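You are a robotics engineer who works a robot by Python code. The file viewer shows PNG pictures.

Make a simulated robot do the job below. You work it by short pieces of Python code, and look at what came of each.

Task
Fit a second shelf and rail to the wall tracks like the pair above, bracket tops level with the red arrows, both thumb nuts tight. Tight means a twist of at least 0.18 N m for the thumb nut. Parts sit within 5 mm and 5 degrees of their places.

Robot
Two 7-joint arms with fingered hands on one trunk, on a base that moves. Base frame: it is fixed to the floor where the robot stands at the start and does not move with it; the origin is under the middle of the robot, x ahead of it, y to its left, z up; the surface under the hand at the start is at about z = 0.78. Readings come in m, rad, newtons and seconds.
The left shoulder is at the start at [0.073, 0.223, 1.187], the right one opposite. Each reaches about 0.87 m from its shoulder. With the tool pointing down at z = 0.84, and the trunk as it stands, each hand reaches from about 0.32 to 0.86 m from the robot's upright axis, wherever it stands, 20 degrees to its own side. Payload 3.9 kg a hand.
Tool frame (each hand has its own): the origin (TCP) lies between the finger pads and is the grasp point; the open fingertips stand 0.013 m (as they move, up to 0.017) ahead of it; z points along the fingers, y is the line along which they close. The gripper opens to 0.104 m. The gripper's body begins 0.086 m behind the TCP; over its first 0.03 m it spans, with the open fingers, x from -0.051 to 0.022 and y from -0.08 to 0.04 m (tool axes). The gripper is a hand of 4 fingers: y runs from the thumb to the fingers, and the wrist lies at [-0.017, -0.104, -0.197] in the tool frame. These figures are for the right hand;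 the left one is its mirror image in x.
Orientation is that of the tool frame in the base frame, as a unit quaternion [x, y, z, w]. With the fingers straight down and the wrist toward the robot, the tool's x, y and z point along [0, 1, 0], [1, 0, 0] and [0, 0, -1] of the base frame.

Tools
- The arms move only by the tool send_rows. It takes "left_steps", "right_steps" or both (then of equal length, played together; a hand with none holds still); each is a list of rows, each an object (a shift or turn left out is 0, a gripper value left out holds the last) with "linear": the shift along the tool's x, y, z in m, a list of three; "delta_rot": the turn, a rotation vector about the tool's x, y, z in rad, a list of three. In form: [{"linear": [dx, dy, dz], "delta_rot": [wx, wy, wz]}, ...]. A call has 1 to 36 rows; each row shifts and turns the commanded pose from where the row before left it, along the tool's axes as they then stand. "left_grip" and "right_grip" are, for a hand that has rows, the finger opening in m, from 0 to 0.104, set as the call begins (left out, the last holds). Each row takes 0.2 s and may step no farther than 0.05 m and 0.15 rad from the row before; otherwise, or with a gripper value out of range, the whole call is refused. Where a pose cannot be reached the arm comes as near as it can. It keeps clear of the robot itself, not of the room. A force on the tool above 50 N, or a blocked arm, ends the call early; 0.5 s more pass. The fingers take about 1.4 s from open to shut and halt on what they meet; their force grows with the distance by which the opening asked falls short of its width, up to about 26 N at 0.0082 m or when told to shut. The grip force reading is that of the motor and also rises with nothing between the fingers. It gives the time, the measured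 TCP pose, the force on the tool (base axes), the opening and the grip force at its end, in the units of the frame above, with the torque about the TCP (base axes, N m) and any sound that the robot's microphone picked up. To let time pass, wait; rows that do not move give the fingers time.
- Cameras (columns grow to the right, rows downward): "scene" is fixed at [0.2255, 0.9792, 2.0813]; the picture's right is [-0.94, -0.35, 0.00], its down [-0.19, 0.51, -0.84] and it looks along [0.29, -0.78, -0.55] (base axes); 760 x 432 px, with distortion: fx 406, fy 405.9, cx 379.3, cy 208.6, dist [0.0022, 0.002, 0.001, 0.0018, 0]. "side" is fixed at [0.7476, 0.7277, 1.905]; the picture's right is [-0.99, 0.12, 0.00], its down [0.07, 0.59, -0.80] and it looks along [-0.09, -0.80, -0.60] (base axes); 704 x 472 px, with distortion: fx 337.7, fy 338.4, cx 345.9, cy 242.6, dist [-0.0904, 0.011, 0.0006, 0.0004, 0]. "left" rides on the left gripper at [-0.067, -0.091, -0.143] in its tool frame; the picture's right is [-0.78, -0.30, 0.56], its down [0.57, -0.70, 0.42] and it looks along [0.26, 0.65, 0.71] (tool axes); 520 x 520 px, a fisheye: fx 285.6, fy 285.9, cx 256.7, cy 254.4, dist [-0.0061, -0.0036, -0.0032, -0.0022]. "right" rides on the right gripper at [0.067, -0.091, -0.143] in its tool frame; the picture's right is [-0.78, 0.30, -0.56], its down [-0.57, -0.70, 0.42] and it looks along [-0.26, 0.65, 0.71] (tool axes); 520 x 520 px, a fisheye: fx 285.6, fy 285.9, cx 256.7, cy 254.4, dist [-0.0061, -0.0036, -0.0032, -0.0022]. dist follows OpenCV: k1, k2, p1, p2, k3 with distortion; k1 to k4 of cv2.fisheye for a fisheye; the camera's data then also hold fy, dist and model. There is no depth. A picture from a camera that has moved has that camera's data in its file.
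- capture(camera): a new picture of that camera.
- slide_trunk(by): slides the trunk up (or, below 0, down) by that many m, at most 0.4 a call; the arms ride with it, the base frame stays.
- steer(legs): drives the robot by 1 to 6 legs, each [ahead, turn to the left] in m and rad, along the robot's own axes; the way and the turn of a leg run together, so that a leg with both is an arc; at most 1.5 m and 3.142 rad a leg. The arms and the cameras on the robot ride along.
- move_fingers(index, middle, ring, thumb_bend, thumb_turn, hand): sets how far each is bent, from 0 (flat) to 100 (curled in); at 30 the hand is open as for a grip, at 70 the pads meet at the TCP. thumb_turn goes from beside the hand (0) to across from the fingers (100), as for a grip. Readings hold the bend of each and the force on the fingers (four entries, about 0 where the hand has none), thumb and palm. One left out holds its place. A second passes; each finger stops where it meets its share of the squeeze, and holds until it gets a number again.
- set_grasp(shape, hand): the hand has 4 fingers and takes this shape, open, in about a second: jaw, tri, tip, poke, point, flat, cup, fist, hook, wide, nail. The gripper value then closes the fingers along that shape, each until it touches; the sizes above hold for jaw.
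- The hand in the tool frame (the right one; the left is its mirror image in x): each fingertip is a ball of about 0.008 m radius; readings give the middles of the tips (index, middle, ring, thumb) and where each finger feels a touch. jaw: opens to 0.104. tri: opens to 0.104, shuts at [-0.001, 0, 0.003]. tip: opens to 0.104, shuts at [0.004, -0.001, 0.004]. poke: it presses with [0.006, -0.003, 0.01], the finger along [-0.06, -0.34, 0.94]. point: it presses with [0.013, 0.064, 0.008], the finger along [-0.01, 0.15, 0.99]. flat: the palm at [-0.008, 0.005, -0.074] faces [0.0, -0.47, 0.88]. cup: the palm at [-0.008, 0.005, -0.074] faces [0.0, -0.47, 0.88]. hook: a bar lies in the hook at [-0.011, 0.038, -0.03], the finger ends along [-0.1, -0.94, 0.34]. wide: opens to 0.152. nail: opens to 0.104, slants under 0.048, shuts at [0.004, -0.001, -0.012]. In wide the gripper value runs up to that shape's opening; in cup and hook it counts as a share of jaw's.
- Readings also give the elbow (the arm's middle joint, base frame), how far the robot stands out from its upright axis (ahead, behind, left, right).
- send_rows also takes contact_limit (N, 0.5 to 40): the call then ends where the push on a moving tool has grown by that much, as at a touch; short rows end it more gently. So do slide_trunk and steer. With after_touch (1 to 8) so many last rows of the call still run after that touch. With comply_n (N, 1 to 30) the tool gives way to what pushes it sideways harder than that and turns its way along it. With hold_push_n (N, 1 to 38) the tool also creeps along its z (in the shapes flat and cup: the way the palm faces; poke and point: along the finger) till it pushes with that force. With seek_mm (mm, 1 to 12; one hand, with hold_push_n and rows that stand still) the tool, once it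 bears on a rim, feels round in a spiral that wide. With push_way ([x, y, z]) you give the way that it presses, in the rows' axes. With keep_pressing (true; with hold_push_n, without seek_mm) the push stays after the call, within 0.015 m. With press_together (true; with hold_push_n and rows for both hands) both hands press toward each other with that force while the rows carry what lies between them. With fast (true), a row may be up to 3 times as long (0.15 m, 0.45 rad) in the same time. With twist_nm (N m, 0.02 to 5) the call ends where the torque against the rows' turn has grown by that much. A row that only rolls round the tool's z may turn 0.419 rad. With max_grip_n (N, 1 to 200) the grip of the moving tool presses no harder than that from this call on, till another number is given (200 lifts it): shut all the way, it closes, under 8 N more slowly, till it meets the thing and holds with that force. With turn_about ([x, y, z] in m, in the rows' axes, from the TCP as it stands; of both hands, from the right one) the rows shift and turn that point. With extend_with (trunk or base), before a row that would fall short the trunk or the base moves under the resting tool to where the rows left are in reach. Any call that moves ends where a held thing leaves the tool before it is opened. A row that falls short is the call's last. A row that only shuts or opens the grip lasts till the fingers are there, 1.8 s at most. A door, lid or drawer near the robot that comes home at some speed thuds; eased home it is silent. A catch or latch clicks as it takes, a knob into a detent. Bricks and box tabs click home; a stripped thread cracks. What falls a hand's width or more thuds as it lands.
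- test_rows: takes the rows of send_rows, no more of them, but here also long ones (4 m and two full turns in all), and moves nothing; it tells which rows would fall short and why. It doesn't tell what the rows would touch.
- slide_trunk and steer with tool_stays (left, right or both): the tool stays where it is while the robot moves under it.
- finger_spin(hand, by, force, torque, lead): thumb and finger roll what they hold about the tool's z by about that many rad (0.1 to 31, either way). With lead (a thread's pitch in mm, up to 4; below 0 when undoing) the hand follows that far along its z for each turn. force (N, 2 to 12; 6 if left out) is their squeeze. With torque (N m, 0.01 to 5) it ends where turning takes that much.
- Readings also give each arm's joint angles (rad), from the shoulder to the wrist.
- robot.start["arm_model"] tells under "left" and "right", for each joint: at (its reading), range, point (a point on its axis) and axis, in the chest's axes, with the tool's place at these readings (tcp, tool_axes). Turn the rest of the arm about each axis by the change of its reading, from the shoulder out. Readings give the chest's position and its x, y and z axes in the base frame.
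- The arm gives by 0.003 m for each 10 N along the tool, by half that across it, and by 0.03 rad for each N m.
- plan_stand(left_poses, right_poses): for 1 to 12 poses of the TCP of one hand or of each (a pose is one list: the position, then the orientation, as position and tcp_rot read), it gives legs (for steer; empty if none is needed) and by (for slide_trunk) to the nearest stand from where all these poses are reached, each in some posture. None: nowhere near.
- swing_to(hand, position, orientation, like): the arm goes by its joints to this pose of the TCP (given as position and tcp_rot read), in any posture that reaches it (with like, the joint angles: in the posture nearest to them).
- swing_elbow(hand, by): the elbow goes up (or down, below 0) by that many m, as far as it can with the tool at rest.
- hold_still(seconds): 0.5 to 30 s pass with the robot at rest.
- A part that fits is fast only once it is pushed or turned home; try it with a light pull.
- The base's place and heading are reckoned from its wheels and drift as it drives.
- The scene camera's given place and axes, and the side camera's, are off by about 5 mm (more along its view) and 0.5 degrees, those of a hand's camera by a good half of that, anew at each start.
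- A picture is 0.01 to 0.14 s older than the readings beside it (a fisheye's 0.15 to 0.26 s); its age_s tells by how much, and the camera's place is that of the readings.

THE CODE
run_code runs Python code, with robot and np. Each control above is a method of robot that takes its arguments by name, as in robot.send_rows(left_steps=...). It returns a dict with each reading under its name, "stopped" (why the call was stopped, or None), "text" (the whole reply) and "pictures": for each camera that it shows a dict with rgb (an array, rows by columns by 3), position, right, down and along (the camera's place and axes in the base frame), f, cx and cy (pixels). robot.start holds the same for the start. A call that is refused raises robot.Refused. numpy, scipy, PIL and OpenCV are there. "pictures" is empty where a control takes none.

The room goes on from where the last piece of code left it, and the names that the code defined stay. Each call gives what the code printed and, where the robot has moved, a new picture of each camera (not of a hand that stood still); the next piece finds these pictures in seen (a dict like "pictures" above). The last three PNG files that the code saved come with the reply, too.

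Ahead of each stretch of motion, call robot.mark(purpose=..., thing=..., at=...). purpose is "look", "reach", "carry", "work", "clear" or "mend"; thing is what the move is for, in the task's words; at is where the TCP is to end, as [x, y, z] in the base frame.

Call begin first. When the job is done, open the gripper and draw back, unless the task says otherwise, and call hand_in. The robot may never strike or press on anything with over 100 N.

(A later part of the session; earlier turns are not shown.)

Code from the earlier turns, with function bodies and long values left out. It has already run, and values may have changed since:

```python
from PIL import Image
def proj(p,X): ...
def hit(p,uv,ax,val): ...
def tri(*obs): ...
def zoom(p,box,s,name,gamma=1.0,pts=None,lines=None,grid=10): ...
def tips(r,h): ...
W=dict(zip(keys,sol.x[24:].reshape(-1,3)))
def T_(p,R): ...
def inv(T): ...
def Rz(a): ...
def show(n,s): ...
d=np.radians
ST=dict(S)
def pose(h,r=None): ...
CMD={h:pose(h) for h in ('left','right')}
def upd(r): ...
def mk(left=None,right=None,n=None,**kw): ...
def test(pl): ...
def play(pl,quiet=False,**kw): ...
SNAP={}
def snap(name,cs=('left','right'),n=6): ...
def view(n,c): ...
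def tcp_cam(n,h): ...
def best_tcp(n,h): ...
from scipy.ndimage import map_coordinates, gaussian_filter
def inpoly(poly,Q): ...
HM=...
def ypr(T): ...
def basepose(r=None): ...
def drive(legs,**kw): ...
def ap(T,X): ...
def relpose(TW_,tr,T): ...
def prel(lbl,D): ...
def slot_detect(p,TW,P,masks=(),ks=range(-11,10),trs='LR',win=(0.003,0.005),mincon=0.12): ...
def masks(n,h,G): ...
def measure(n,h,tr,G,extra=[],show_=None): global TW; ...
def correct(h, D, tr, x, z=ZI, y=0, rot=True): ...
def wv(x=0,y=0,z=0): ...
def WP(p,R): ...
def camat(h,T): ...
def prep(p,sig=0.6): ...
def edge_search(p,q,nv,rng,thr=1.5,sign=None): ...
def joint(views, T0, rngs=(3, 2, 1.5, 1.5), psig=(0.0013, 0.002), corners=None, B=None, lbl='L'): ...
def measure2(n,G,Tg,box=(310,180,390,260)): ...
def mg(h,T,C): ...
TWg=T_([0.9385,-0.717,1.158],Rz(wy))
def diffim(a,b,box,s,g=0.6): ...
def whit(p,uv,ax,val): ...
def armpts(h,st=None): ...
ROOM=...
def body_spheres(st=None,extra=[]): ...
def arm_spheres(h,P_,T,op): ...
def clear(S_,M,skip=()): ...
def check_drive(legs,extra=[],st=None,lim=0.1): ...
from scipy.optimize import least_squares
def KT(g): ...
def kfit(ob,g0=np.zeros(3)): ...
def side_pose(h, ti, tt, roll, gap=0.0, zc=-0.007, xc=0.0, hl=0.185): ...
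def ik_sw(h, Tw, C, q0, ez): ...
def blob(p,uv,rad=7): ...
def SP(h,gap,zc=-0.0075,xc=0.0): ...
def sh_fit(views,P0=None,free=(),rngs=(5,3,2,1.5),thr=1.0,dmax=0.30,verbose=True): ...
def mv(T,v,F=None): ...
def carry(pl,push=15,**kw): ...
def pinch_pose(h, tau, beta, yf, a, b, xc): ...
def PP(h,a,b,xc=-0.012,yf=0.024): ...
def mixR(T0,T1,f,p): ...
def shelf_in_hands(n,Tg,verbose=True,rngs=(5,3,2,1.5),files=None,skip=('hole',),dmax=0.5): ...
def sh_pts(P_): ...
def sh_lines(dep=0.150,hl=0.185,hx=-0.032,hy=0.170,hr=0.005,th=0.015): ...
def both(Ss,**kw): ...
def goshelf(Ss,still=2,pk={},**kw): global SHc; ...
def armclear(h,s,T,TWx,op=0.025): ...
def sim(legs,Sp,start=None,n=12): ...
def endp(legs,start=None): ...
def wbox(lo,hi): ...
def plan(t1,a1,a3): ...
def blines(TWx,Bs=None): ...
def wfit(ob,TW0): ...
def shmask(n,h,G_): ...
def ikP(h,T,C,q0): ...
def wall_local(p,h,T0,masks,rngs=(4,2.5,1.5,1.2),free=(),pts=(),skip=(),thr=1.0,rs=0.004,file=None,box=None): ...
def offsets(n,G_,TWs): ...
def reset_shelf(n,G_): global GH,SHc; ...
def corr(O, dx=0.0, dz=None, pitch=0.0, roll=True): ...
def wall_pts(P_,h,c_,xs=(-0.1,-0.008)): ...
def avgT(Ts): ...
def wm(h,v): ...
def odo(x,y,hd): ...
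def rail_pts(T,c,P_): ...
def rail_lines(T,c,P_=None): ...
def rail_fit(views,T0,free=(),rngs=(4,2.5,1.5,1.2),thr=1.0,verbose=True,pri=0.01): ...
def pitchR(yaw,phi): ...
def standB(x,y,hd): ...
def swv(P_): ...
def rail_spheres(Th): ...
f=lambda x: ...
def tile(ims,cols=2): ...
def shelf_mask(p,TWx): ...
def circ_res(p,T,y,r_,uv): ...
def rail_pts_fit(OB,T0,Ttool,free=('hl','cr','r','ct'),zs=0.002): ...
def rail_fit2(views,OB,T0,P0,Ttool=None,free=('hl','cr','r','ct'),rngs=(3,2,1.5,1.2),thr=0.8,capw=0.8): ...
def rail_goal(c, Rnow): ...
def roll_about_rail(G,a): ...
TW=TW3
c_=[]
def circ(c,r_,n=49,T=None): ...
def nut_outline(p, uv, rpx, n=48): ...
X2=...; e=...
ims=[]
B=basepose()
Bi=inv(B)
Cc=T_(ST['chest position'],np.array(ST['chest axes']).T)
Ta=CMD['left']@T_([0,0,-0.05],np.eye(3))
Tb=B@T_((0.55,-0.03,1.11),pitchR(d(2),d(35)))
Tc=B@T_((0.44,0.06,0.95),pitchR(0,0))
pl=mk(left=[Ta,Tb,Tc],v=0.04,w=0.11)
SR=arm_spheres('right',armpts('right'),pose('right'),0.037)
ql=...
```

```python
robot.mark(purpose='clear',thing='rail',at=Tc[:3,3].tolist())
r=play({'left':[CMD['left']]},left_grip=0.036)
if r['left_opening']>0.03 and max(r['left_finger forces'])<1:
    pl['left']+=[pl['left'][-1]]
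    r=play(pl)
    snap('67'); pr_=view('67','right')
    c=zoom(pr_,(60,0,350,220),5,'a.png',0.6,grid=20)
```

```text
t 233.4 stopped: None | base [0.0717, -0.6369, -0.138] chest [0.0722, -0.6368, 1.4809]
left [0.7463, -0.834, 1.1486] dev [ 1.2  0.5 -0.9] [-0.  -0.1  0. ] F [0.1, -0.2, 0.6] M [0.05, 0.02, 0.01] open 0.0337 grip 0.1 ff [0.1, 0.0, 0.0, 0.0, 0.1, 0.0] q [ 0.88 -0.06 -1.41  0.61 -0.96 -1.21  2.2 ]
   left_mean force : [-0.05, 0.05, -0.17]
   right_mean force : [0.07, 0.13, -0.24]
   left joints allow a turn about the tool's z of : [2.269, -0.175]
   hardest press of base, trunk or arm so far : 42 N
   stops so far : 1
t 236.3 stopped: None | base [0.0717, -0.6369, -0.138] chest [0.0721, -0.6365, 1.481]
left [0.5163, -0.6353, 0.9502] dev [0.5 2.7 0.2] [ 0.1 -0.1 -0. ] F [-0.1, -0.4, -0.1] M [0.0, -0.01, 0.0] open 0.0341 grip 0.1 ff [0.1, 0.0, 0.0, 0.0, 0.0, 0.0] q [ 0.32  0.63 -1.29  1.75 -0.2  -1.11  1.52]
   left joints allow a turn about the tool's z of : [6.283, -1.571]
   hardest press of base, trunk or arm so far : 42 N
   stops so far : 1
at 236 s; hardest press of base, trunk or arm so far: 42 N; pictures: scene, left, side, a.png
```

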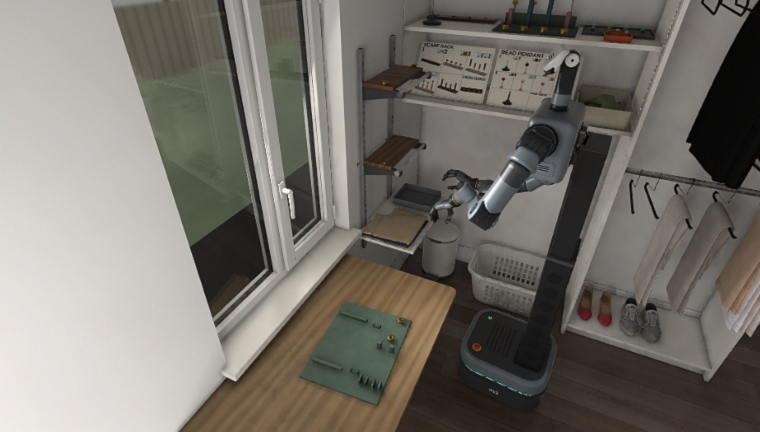

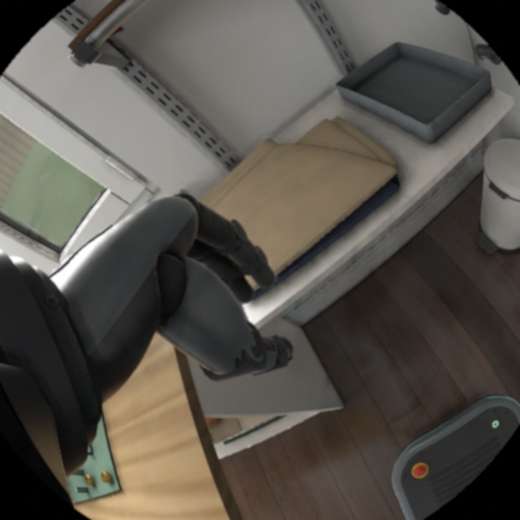

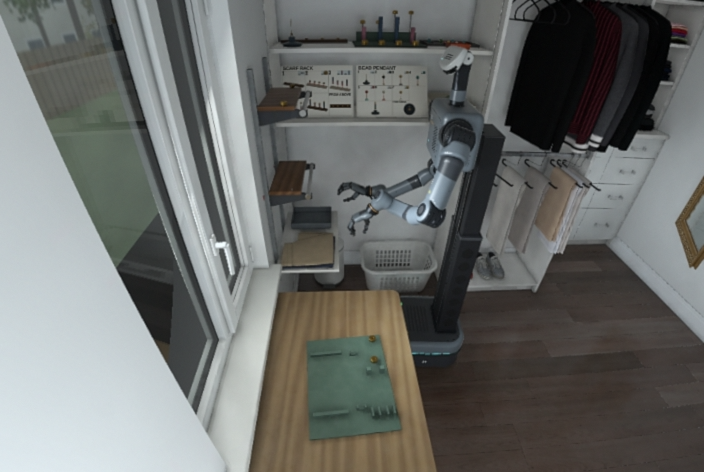

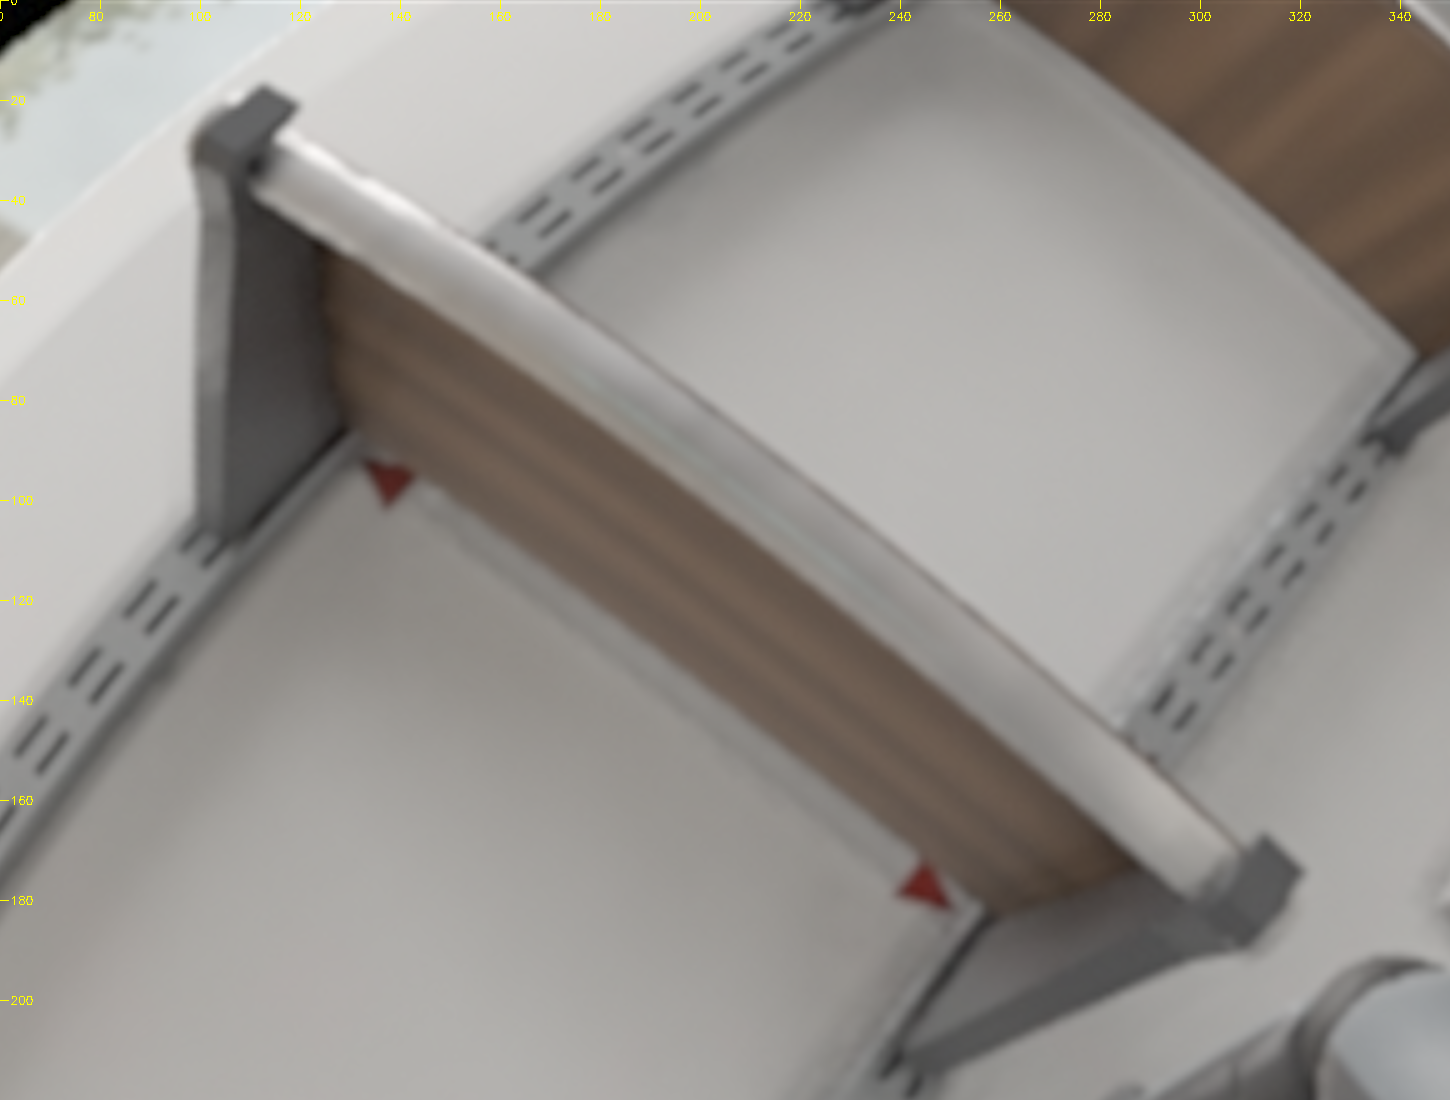

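```python
M_=TW@inv(TWg); T2O=T_([M_[0,3],M_[1,3],0],Rz(d(ypr(M_)[0]))); K=T2O; print(T2O.round(4))
goal=odo(0.115,-0.06,0); print(goal)
Sp=body_spheres(ST)
best=[]
for l1 in (-0.2,-0.25,-0.3):
  for l4 in (0.15,0.22):
    f=lambda x: endp([(l1,0),(-0.08,x[0]),(x[1],0),(l4,x[2])])-goal
    s=least_squares(f,[1.3,0.5,-1.15]); x=[float(round(v,3)) for v in s.x]; legs=[(l1,0),(-0.08,x[0]),(x[1],0),(l4,x[2])]
    print(legs,sim(legs,Sp)[1][:6])
```

```text
[[ 0.9996 -0.0267  0.     -0.0132]
 [ 0.0267  0.9996  0.      0.0141]
 [ 0.      0.      1.      0.    ]
 [ 0.      0.      0.      1.    ]]
[ 0.1033 -0.0428  0.0267]
[(-0.2, 0), (-0.08, 1.378), (0.552, 0), (0.15, -1.214)] [('leg', (0.07, 'base', 3, 11)), ('low', (0.117, 'right hand', 0, 0)), ('clothes', (0.119, 'base', 1, 6)), ('panel', (0.127, 'base', 1, 7)), ('basket', (0.133, 'base', 1, 9)), ('table', (0.16, 'left hand', 3, 11))]
[(-0.2, 0), (-0.08, 1.445), (0.497, 0), (0.22, -1.281)] [('leg', (0.07, 'base', 3, 11)), ('low', (0.117, 'right hand', 0, 0)), ('clothes', (0.121, 'base', 1, 6)), ('panel', (0.129, 'base', 1, 7)), ('basket', (0.134, 'base', 1, 8)), ('table', (0.16, 'left hand', 3, 11))]
[(-0.25, 0), (-0.08, 1.296), (0.564, 0), (0.15, -1.131)] [('leg', (0.07, 'base', 3, 11)), ('clothes', (0.11, 'base', 1, 8)), ('low', (0.119, 'right hand', 0, 0)), ('panel', (0.125, 'base', 1, 9)), ('basket', (0.14, 'base', 1, 11)), ('table', (0.16, 'left hand', 3, 11))]
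[(-0.25, 0), (-0.08, 1.358), (0.508, 0), (0.22, -1.193)] [('leg', (0.07, 'base', 3, 11)), ('clothes', (0.111, 'base', 1, 7)), ('low', (0.119, 'right hand', 0, 0)), ('panel', (0.127, 'base', 1, 9)), ('basket', (0.142, 'base', 1, 10)), ('table', (0.16, 'left hand', 3, 11))]
[(-0.3, 0), (-0.08, 1.217), (0.58, 0), (0.15, -1.053)] [('leg', (0.07, 'base', 3, 11)), ('clothes', (0.107, 'base', 1, 10)), ('low', (0.121, 'right hand', 0, 0)), ('panel', (0.127, 'base', 1, 10)), ('table', (0.16, 'left hand', 3, 11)), ('basket', (0.16, 'base', 1, 11))]
[(-0.3, 0), (-0.08, 1.274), (0.522, 0), (0.22, -1.11)] [('leg', (0.07, 'base', 3, 11)), ('clothes', (0.108, 'base', 1, 9)), ('low', (0.121, 'right hand', 0, 0)), ('panel', (0.128, 'base', 1, 9)), ('basket', (0.157, 'base', 1, 11)), ('table', (0.16, 'left hand', 3, 11))]
at 236 s; hardest press of base, trunk or arm so far: 42 N; pictures: none, as the robot has not moved
```

```python
legs=[[-0.25,0],[-0.08,1.358],[0.508,0],[0.22,-1.193]]
Bg=T_([goal[0],goal[1],0],Rz(goal[2]))
robot.mark(purpose='reach',thing='thumb nut',at=(Bg@Bi@CMD['left'])[:3,3].tolist())
r=drive(legs)
robot.mark(purpose='reach',thing='thumb nut',at=CMD['left'][:3,3].tolist())
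r=upd(robot.set_grasp(shape='tip',hand='left')); print(r['left_fingertips'],r['left_opening'],r['left_bend'])
snap('68')
for h in CMD: CMD[h]=best_tcp('68',h)
pl_,pr_=view('68','left'),view('68','right')
pts=ap(T2O,np.array([W[k] for k in ('nut1','nut2','matNL','matNR','matFL','matFR')]))
a=zoom(pl_,(0,0,520,520),1.7,None,0.8,pts=pts,grid=40)
b=zoom(pr_,(0,0,520,520),1.7,None,0.8,pts=pts,grid=40)
Image.fromarray(np.hstack([a,b])).save('a.png')
```

```text
t 247.4 stopped: None | base [0.1132, -0.0356, 0.062] chest [0.1135, -0.0377, 1.4811]
left [0.5462, 0.0509, 0.9498] dev [-2.4 -0.6 -0.2] [0.2 0.3 0.4] F [-0.3, -0.2, 0.0] M [0.02, 0.0, 0.0] open 0.0341 grip 0.1 ff [0.0, 0.0, 0.1, 0.0, 0.1, 0.1] q [ 0.32  0.63 -1.29  1.75 -0.19 -1.11  1.51]
right [0.6681, -0.2571, 0.9721] dev [-4.  -1.9  1.3] [-0.1 -0.  -0.1] F [-0.6, -0.1, -0.1] M [0.0, -0.01, 0.01] open 0.0368 grip 0.1 ff [0.0, 0.1, 0.0, 0.1, 0.0, 0.0] q [-0.21 -0.05 -0.02  1.25 -0.1   0.56  0.04]
   hardest press of base, trunk or arm so far : 42 N
   stops so far : 1
[[-0.0111, 0.056, 0.0043], [0.0111, -0.004, -0.0432], [0.0298, -0.0075, -0.0504], [0.0008, -0.0587, 0.0017]] 0.0952 [33.0, 91.0, 93.0, 35.0, 98.0]
at 249 s; hardest press of base, trunk or arm so far: 42 N; pictures: scene, right, left, side, a.png
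```

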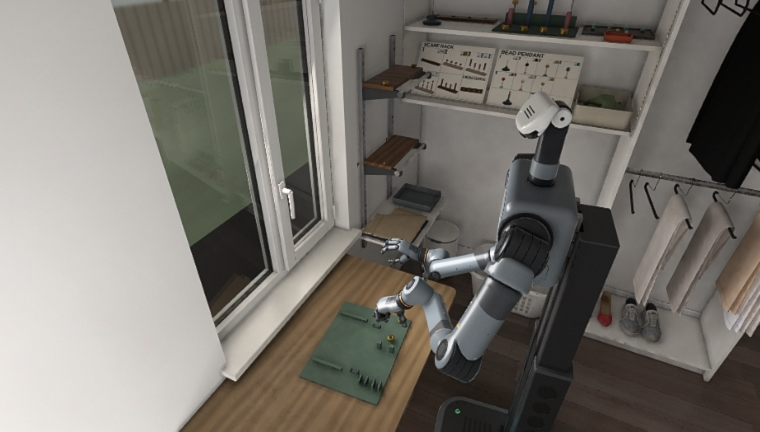

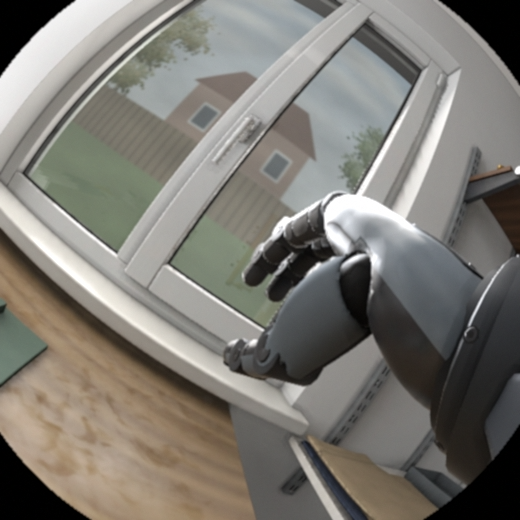

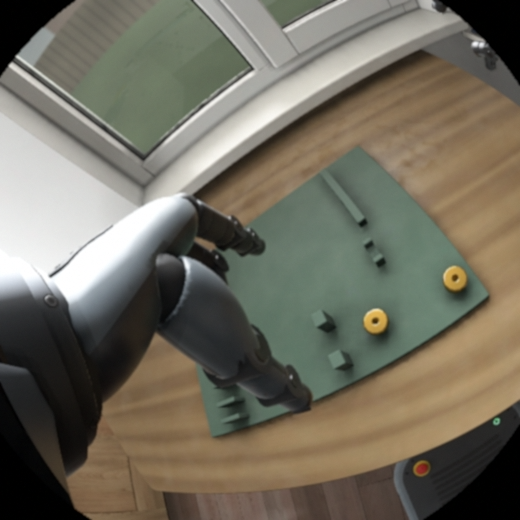

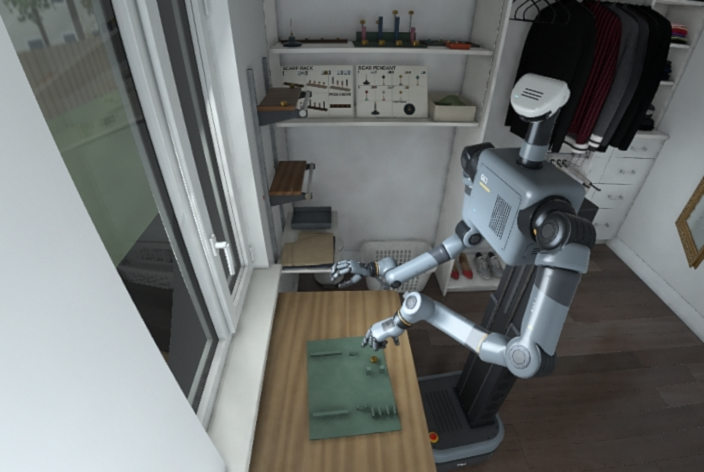

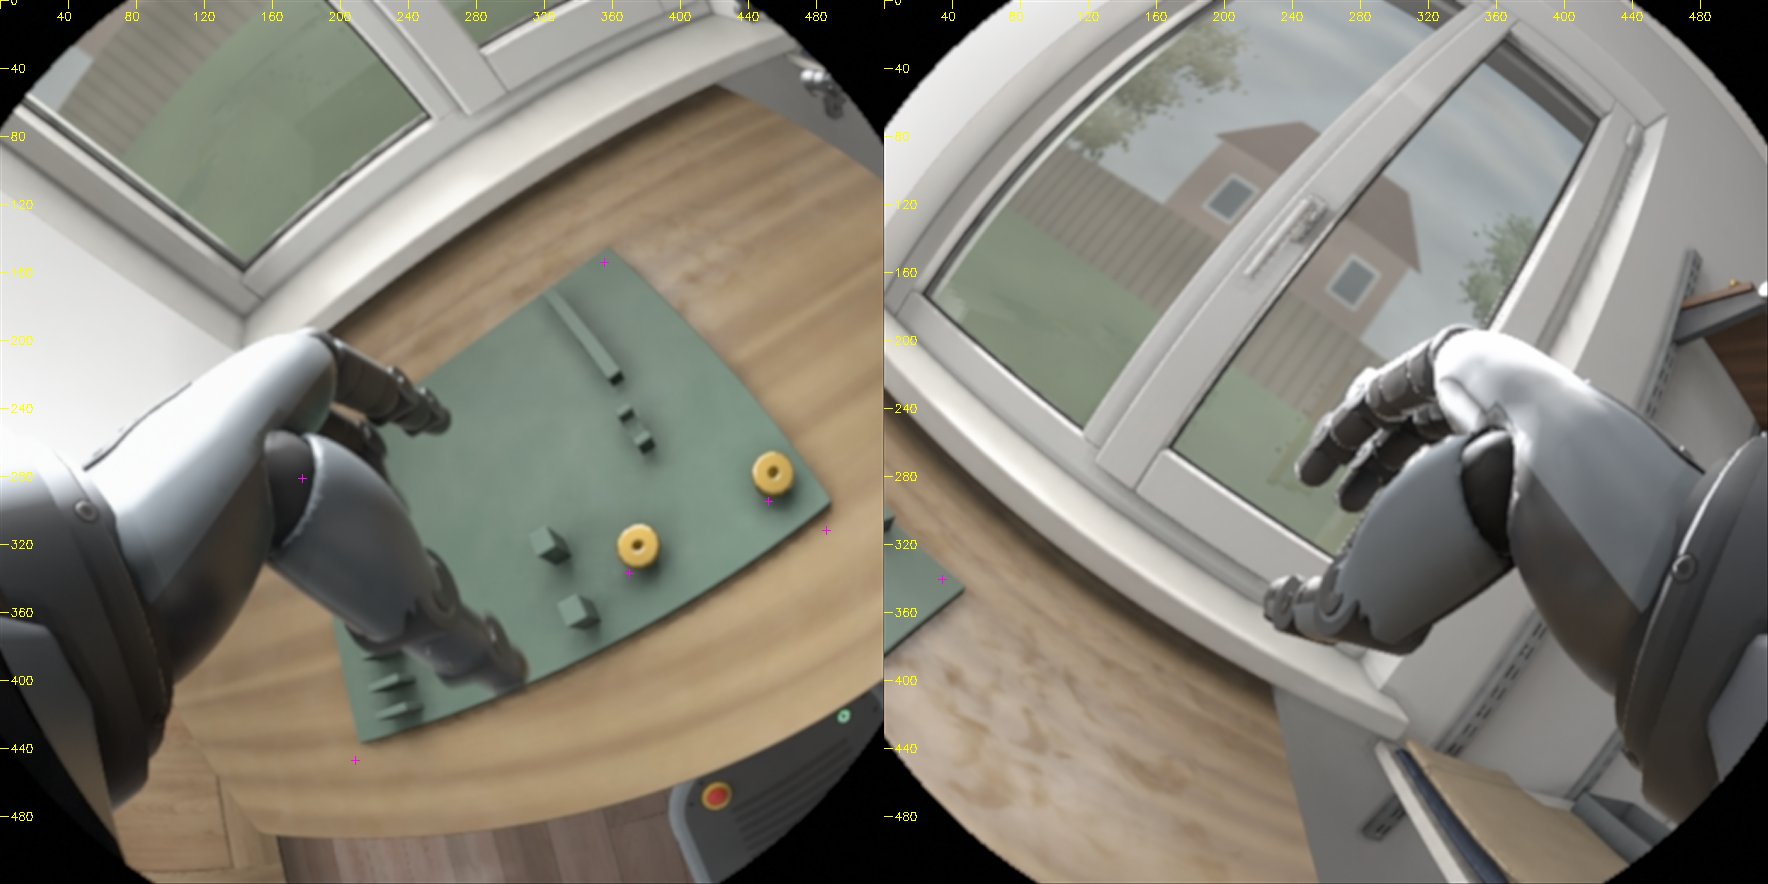

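```python
def nut_pos(p,uv,z,rpx=None,arc=None,verbose=True):
    X=hit(p,uv,2,z); rpx=rpx or 285*0.0134/np.linalg.norm(X-p['position'])
    o=nut_outline(p,uv,rpx); Q=np.array([hit(p,u,2,z-0.0008) for u in o]); v=(X-p['position'])[:2]
    ok=np.ones(len(Q),bool)
    if np.linalg.norm(v)/(p['position'][2]-z)>0.09: ok=((Q[:,:2]-X[:2])@v/np.linalg.norm(v)>-0.002)
    s=least_squares(lambda x: np.r_[(np.linalg.norm(Q[ok,:2]-x[:2],axis=1)-x[2]),(x[2]-0.0134)*3],np.r_[X[:2],0.0134],loss='soft_l1',f_scale=0.0003)
    if verbose: print('nut',s.x.round(4),'hole ray',X.round(4),'med',np.median(np.abs(s.fun)).round(5))
    return np.r_[s.x[:2],z]
N2=nut_pos(pl_,(375.5,321),0.802); N1=nut_pos(pl_,(454.7,278),0.802)
g=kfit([(pl_,'nut2',proj(pl_,N2)[0]),(pl_,'nut1',proj(pl_,N1)[0]),(pl_,'matNR',(489,295.5)),(pl_,'matNL',(213.5,436.5)),(pl_,'matFR',(358.5,145.5))])
K=KT(g); T2O=K; TW=K@TWg
print(ap(K,np.array([W['nut2'],W['nut1']])).round(4), 'posts',ap(K,np.array([[0.578,0.046,0.823],[0.53,0.04,0.823]])).round(3))
a=zoom(pl_,(290,240,500,390),6,'a.png',0.8,lines=[circ(N1,0.0134),circ(N2,0.0134)],grid=20)
```

```text
nut [0.5476 0.0012 0.0135] hole ray [0.5492 0.     0.802 ] med 0.00054
nut [ 0.5409 -0.0983  0.0126] hole ray [ 0.5416 -0.0965  0.802 ] med 0.00038
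g [-2.4 19.9] mm 1.36 deg; res [ 0.8 -1.8 -0.9  0.9  0.4  0.3 -0.3  0.4 -0.1  0.5]
[[ 0.549  -0.0004  0.8014]
 [ 0.5408 -0.0971  0.8013]] posts [[0.576 0.062 0.823]
 [0.528 0.055 0.823]]
at 249 s; hardest press of base, trunk or arm so far: 42 N; pictures: a.png
```

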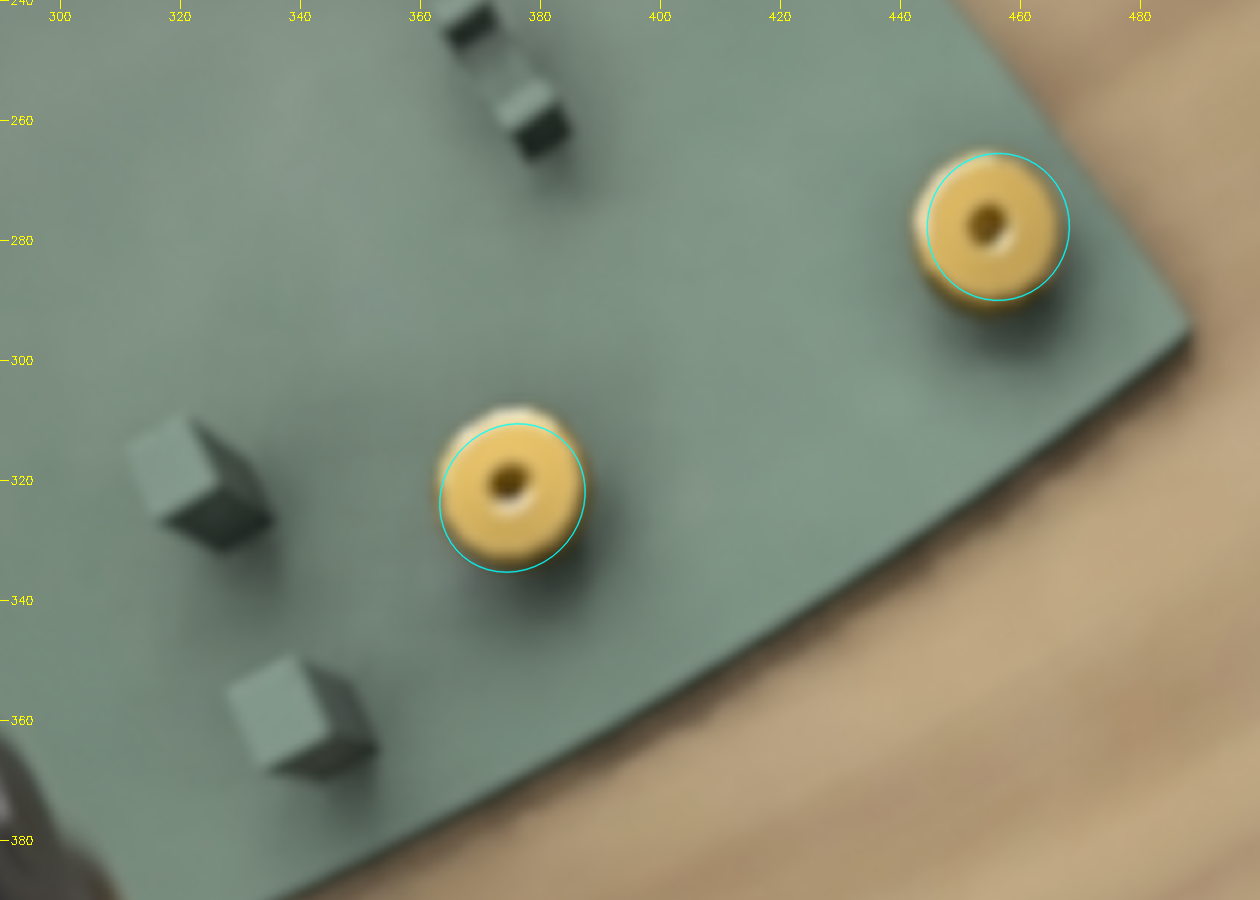

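```python
N2=np.array([0.5492,0.0,0.802]); N1=np.array([0.5414,-0.0967,0.802])
B=basepose(); Bi=inv(B); Cc=T_(ST['chest position'],np.array(ST['chest axes']).T); hd=ST['robot x, y, heading'][2]
PIN={'left':np.array([-0.004,-0.001,0]),'right':np.array([0.004,-0.001,0])}
def over(h,X,z,R): return T_(np.r_[X[:2],z]-R@PIN[h],R)
RL=pitchR(hd,0); RR=pitchR(hd,0)
TL=over('left',N2,0.824,RL); TLm=over('left',N2+[0,0.006,0],0.87,RL)
TR=T_([0.56,-0.225,0.90],RR)
pl=mk(left=[TLm,TL],right=TR,v=0.03,w=0.11); test(pl)
ql=np.array(ST['left_joint angles']); qr=np.array(ST['right_joint angles']); mm=[]
for a,b in zip(pl['left'],pl['right']):
    sl=ikP('left',a,Cc,ql); sr=ikP('right',b,Cc,qr); ql,qr=sl['q'],sr['q']
    mm.append(min(np.linalg.norm(x[1]-y[1])-x[2]-y[2] for x in arm_spheres('left',sl['P'],a,0.05) for y in arm_spheres('right',sr['P'],b,0.037)))
print(np.round(mm,3)); show('r',sr)
if min(mm)>0.03:
    robot.mark(purpose='reach',thing='thumb nut',at=TL[:3,3].tolist())
    for h in pl: pl[h]+=[pl[h][-1]]*2
    r=play(pl,left_grip=0.042); print(r['left_fingertips'],r['right_elbow'])
    snap('69'); pl_,pr_=view('69','left'),view('69','right')
    a=zoom(pl_,(220,230,360,400),5,None,0.8,lines=[circ(N2,0.0134)],pts=tips(ST,'left'),grid=20)
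    b=zoom(pr_,(0,150,260,410),850/260,None,0.8,lines=[circ(N1,0.0134),circ(N2,0.0134)],grid=20)
    Image.fromarray(tile([a,b])).save('a.png')
```

```text
test: 10 rows every row is in reach
left fingertips at the last pose, as now bent (base frame): [[0.607, -0.004, 0.819], [0.546, 0.015, 0.869], [0.541, 0.034, 0.877], [0.49, 0.0, 0.822]]
right fingertips at the last pose, as now bent (base frame): [[0.587, -0.215, 0.897], [0.589, -0.235, 0.897], [0.59, -0.255, 0.901], [0.532, -0.227, 0.898]]
[0.163 0.147 0.122 0.1   0.082 0.07  0.065 0.068 0.071 0.072]
r err 0.0 m 0.86 q [-0.14  0.64 -0.74  1.66 -0.23 -0.69  1.08] el [ 0.19 -0.41  1.24] wr [ 0.46 -0.25  1.1 ]
t 253.4 stopped: None | base [0.1132, -0.0356, 0.062] chest [0.1122, -0.0356, 1.4799]
left [0.5498, 0.0046, 0.8228] dev [-0.2  0.5 -1.2] [ 0.3 -0.2  0.1] F [0.5, 0.6, 0.0] M [-0.03, 0.01, -0.01] open 0.0413 grip 0.1 ff [0.0, 0.0, 0.0, 0.0, 0.0, 0.1] q [ 0.34  0.28 -1.38  1.08 -0.37 -0.83  1.74]
right [0.56, -0.2248, 0.9] dev [0.  0.2 0. ] [-0.2  0.2 -0.2] F [1.0, -0.2, -0.1] M [-0.01, 0.0, -0.01] open 0.0368 grip 0.1 ff [0.0, 0.0, 0.0, 0.0, 0.0, 0.2] q [-0.32  0.18 -0.35  1.66 -0.18 -0.69  0.42]
   left_mean force : [-0.36, -0.32, 0.15]
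   right_mean force : [0.2, -0.04, 0.07]
   left joints allow a turn about the tool's z of : [1.92, -0.698]
   right joints allow a turn about the tool's z of : [0.349, -5.061]
   hardest press of base, trunk or arm so far : 42 N
   stops so far : 1
[[-0.009, 0.0284, 0.004], [0.0117, -0.0032, -0.045], [0.0296, -0.0067, -0.0542], [0.0001, -0.03, 0.003]] [0.129, -0.2982, 1.2021]
at 253 s; hardest press of base, trunk or arm so far: 42 N; pictures: scene, right, left, side, a.png
```

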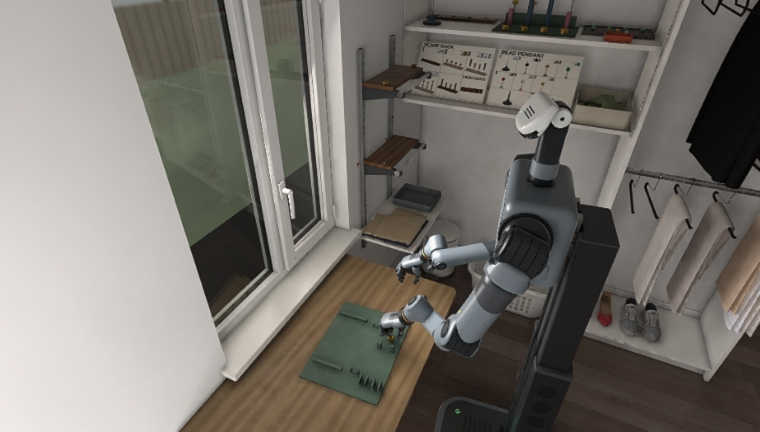

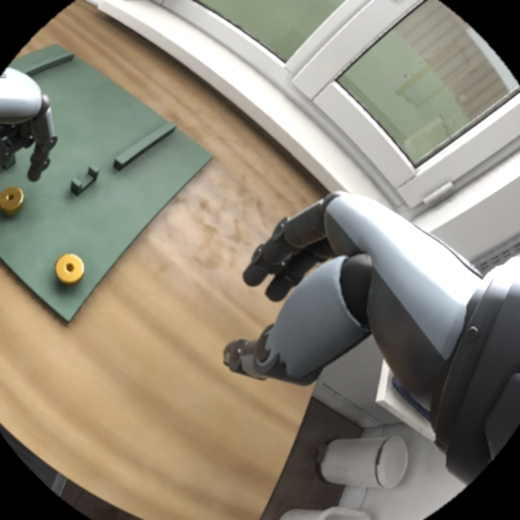

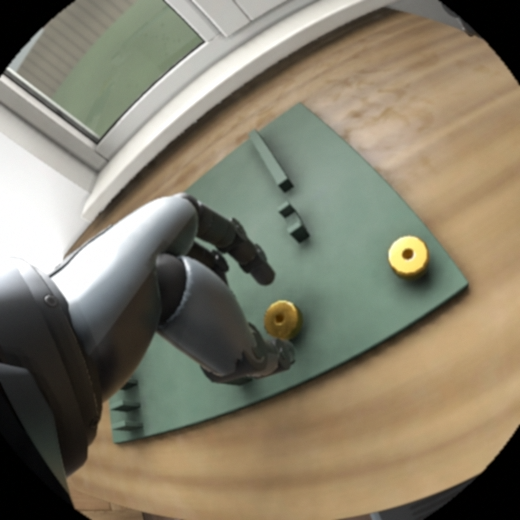

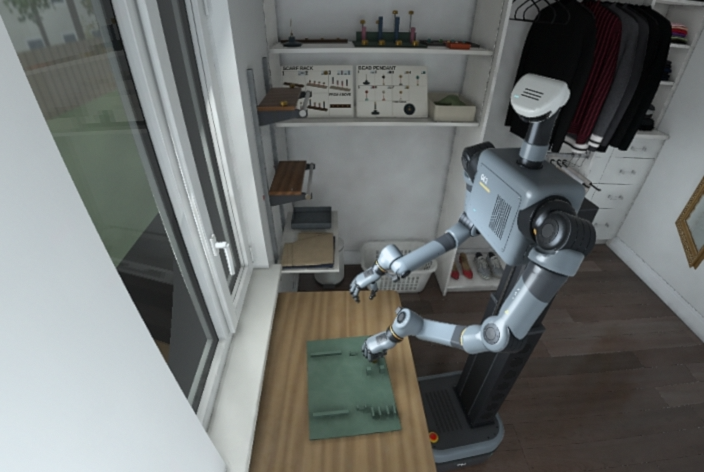

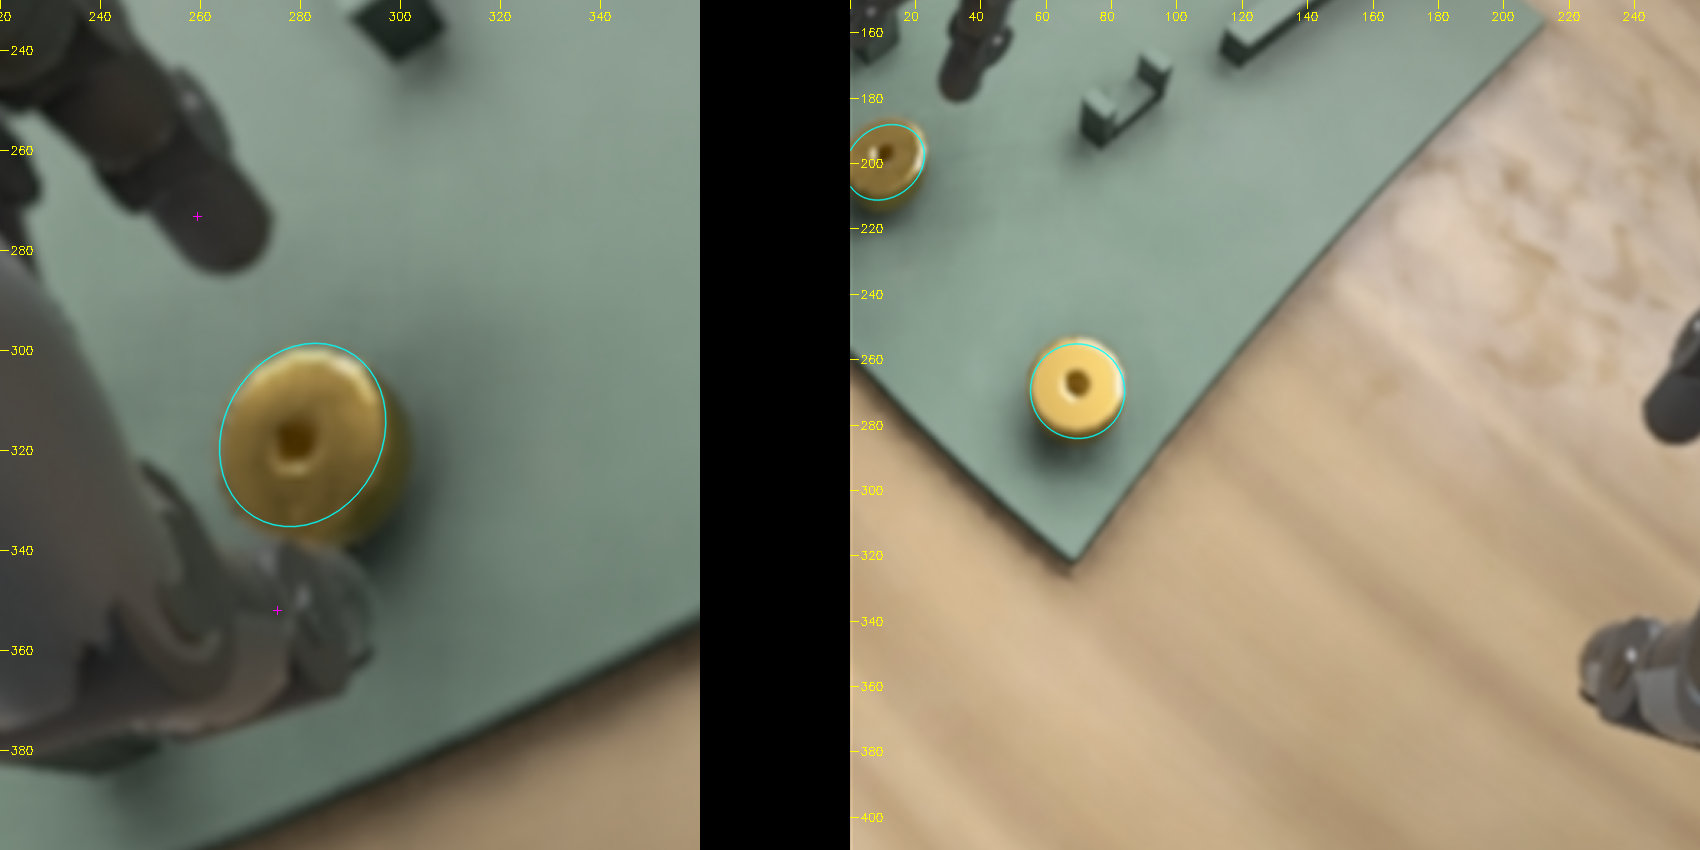

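```python
a=zoom(pl_,(255,292,310,347),11,None,0.6); b=zoom(pr_,(-10,178,35,223),13,None,0.6); c=zoom(pl_,(380,230,435,285),11,None,0.9); e=zoom(pr_,(48,246,93,291),13,None,0.9)
Image.fromarray(tile([a,b,c,e])).save('a.png')
X2,e2=tri((pl_,(279.3,319.2)),(pr_,(10.3,197.8)),(view('68','left'),(375.3,321))); print(X2.round(4),e2)
X1,e1=tri((pl_,(408,256)),(pr_,(69.4,267.6)),(view('68','left'),(455,278))); print(X1.round(4),e1)
Tc=tcp_cam('69','left')
for z in (0.801,0.802,0.803): print(z,(ap(inv(Tc),hit(pl_,(279.3,319.2),2,z))*1e3).round(1))
print((inv(CMD['left'])@best_tcp('69','left'))[:3,3]*1e3,(inv(CMD['left'])@Tc)[:3,3]*1e3)
```

```text
[0.5488 0.0007 0.8025] [[-0.4, -1.9], [-0.5, 0.9], [-0.3, 0.5]]
[ 0.5412 -0.0961  0.8016] [[-0.8, -2.7], [-0.6, 1.5], [-0.5, 0.7]]
0.801 [-2.1 -1.6 22.6]
0.802 [-2.5 -2.1 21.6]
0.803 [-2.9 -2.6 20.6]
[0.3158 0.2028 1.0799] [-0.2656 -0.2658  0.4483]
at 253 s; hardest press of base, trunk or arm so far: 42 N; pictures: a.png
```

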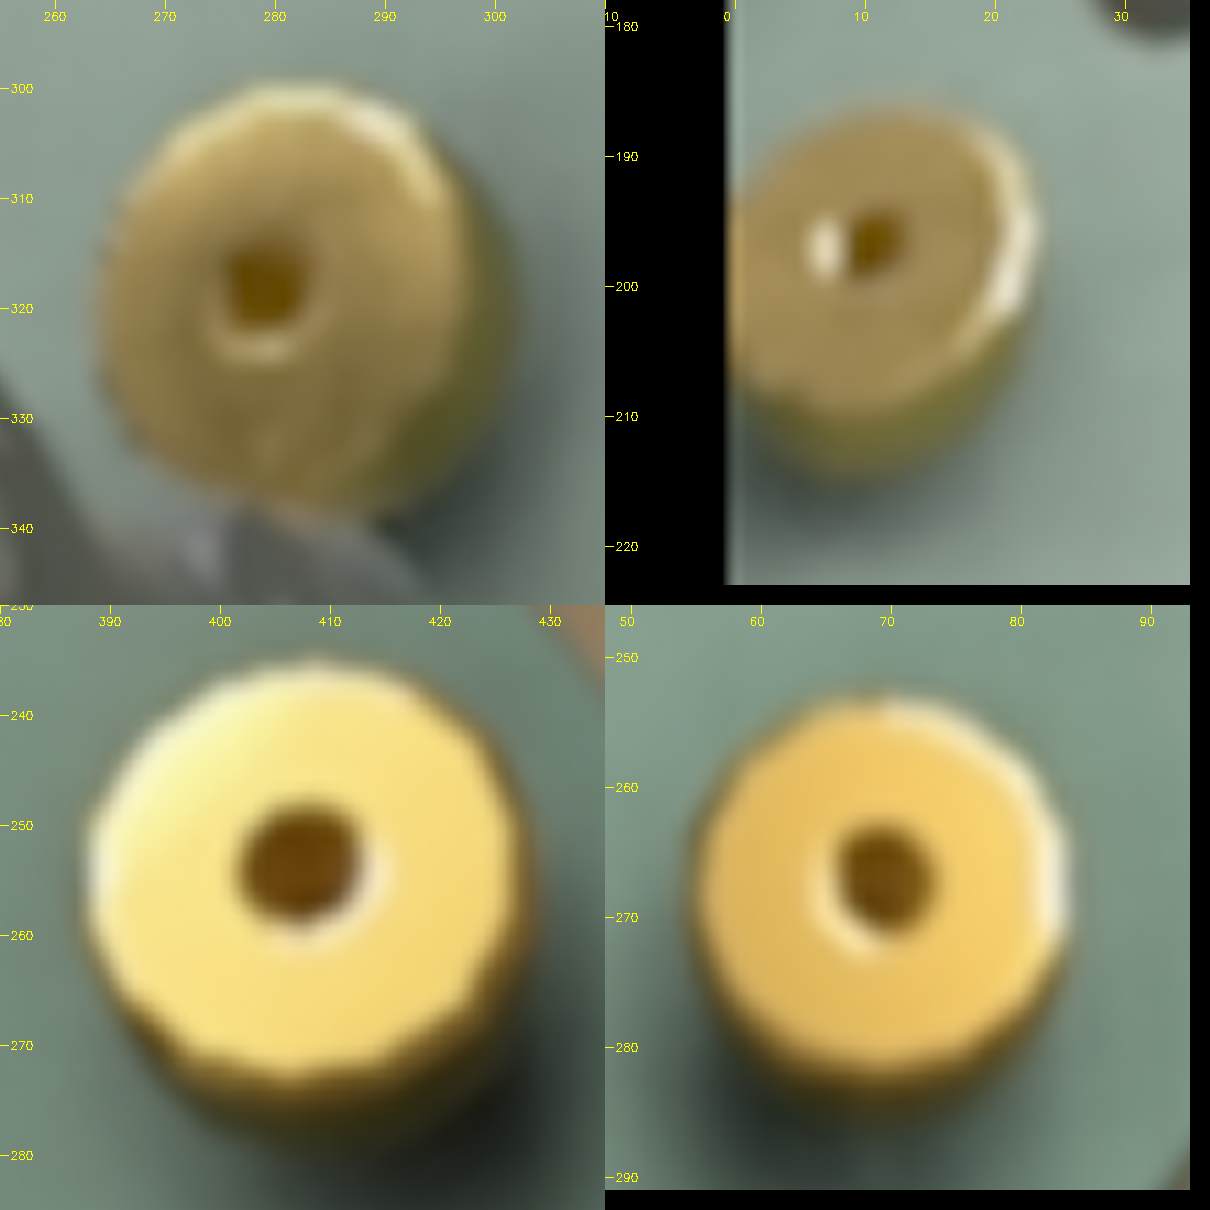

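```python
Ta=CMD['left']@T_([0.0017,-0.0013,0.008],np.eye(3)); Tb=CMD['left']@T_([0.0017,-0.0013,0.0230],np.eye(3))
robot.mark(purpose='reach',thing='thumb nut',at=Tb[:3,3].tolist())
pl=mk(left=[Ta,Tb],n=4); pl['left']+=[Tb]
r=play(pl)
if r['stopped'] is None and max(r['left_finger forces'])<1.0:
    r=play({'left':[CMD['left']]},left_grip=0.0,max_grip_n=10); print(r.get('left_touch'),r['left_fingertips'])
snap('70'); pl_,pr_=view('70','left'),view('70','right')
a=zoom(pl_,(225,255,315,365),8,None,0.6); b=zoom(pr_,(0,160,70,240),11,None,0.6)
Image.fromarray(tile([a,b])).save('a.png')
```

```text
t 254.5 stopped: None | base [0.1132, -0.0356, 0.062] chest [0.1121, -0.0362, 1.4799]
left [0.5484, 0.0065, 0.8011] dev [-0.1  0.8  0.1] [ 0.2 -0.1 -0.1] F [0.5, -0.3, 0.1] M [0.04, 0.01, 0.02] open 0.041 grip 0.1 ff [0.2, 0.0, 0.0, 0.0, 0.0, 0.0] q [ 0.33  0.22 -1.39  0.95 -0.42 -0.76  1.8 ]
   left joints allow a turn about the tool's z of : [1.745, -0.524]
   hardest press of base, trunk or arm so far : 42 N
   stops so far : 1
t 256.0 stopped: None | base [0.1132, -0.0356, 0.062] chest [0.1121, -0.0359, 1.4799]
left [0.5482, 0.0066, 0.8011] dev [-0.3  0.9  0.1] [ 0.2  0.  -0.1] F [-0.4, 0.5, 0.7] M [-0.01, 0.01, 0.01] open 0.0231 grip 7.2 ff [7.1, 0.0, 0.0, 0.0, 6.3, 0.0] q [ 0.33  0.23 -1.39  0.96 -0.42 -0.76  1.8 ]
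   left_mean force : [0.2, 0.09, 0.76]
   left_touch : [[-0.0087, 0.0142, 0.005], None, None, [0.0014, -0.0132, 0.0022]]
   right_mean force : [0.0, -0.12, -0.13]
   left joints allow a turn about the tool's z of : [1.745, -0.524]
   hardest press of base, trunk or arm so far : 42 N
   stops so far : 1
[[-0.0087, 0.0142, 0.005], None, None, [0.0014, -0.0132, 0.0022]] [[-0.0078, 0.0181, 0.0038], [0.0115, -0.0035, -0.0514], [0.0296, -0.0064, -0.0591], [0.0018, -0.0202, 0.0031]]
at 256 s; hardest press of base, trunk or arm so far: 42 N; pictures: scene, left, side, a.png
```

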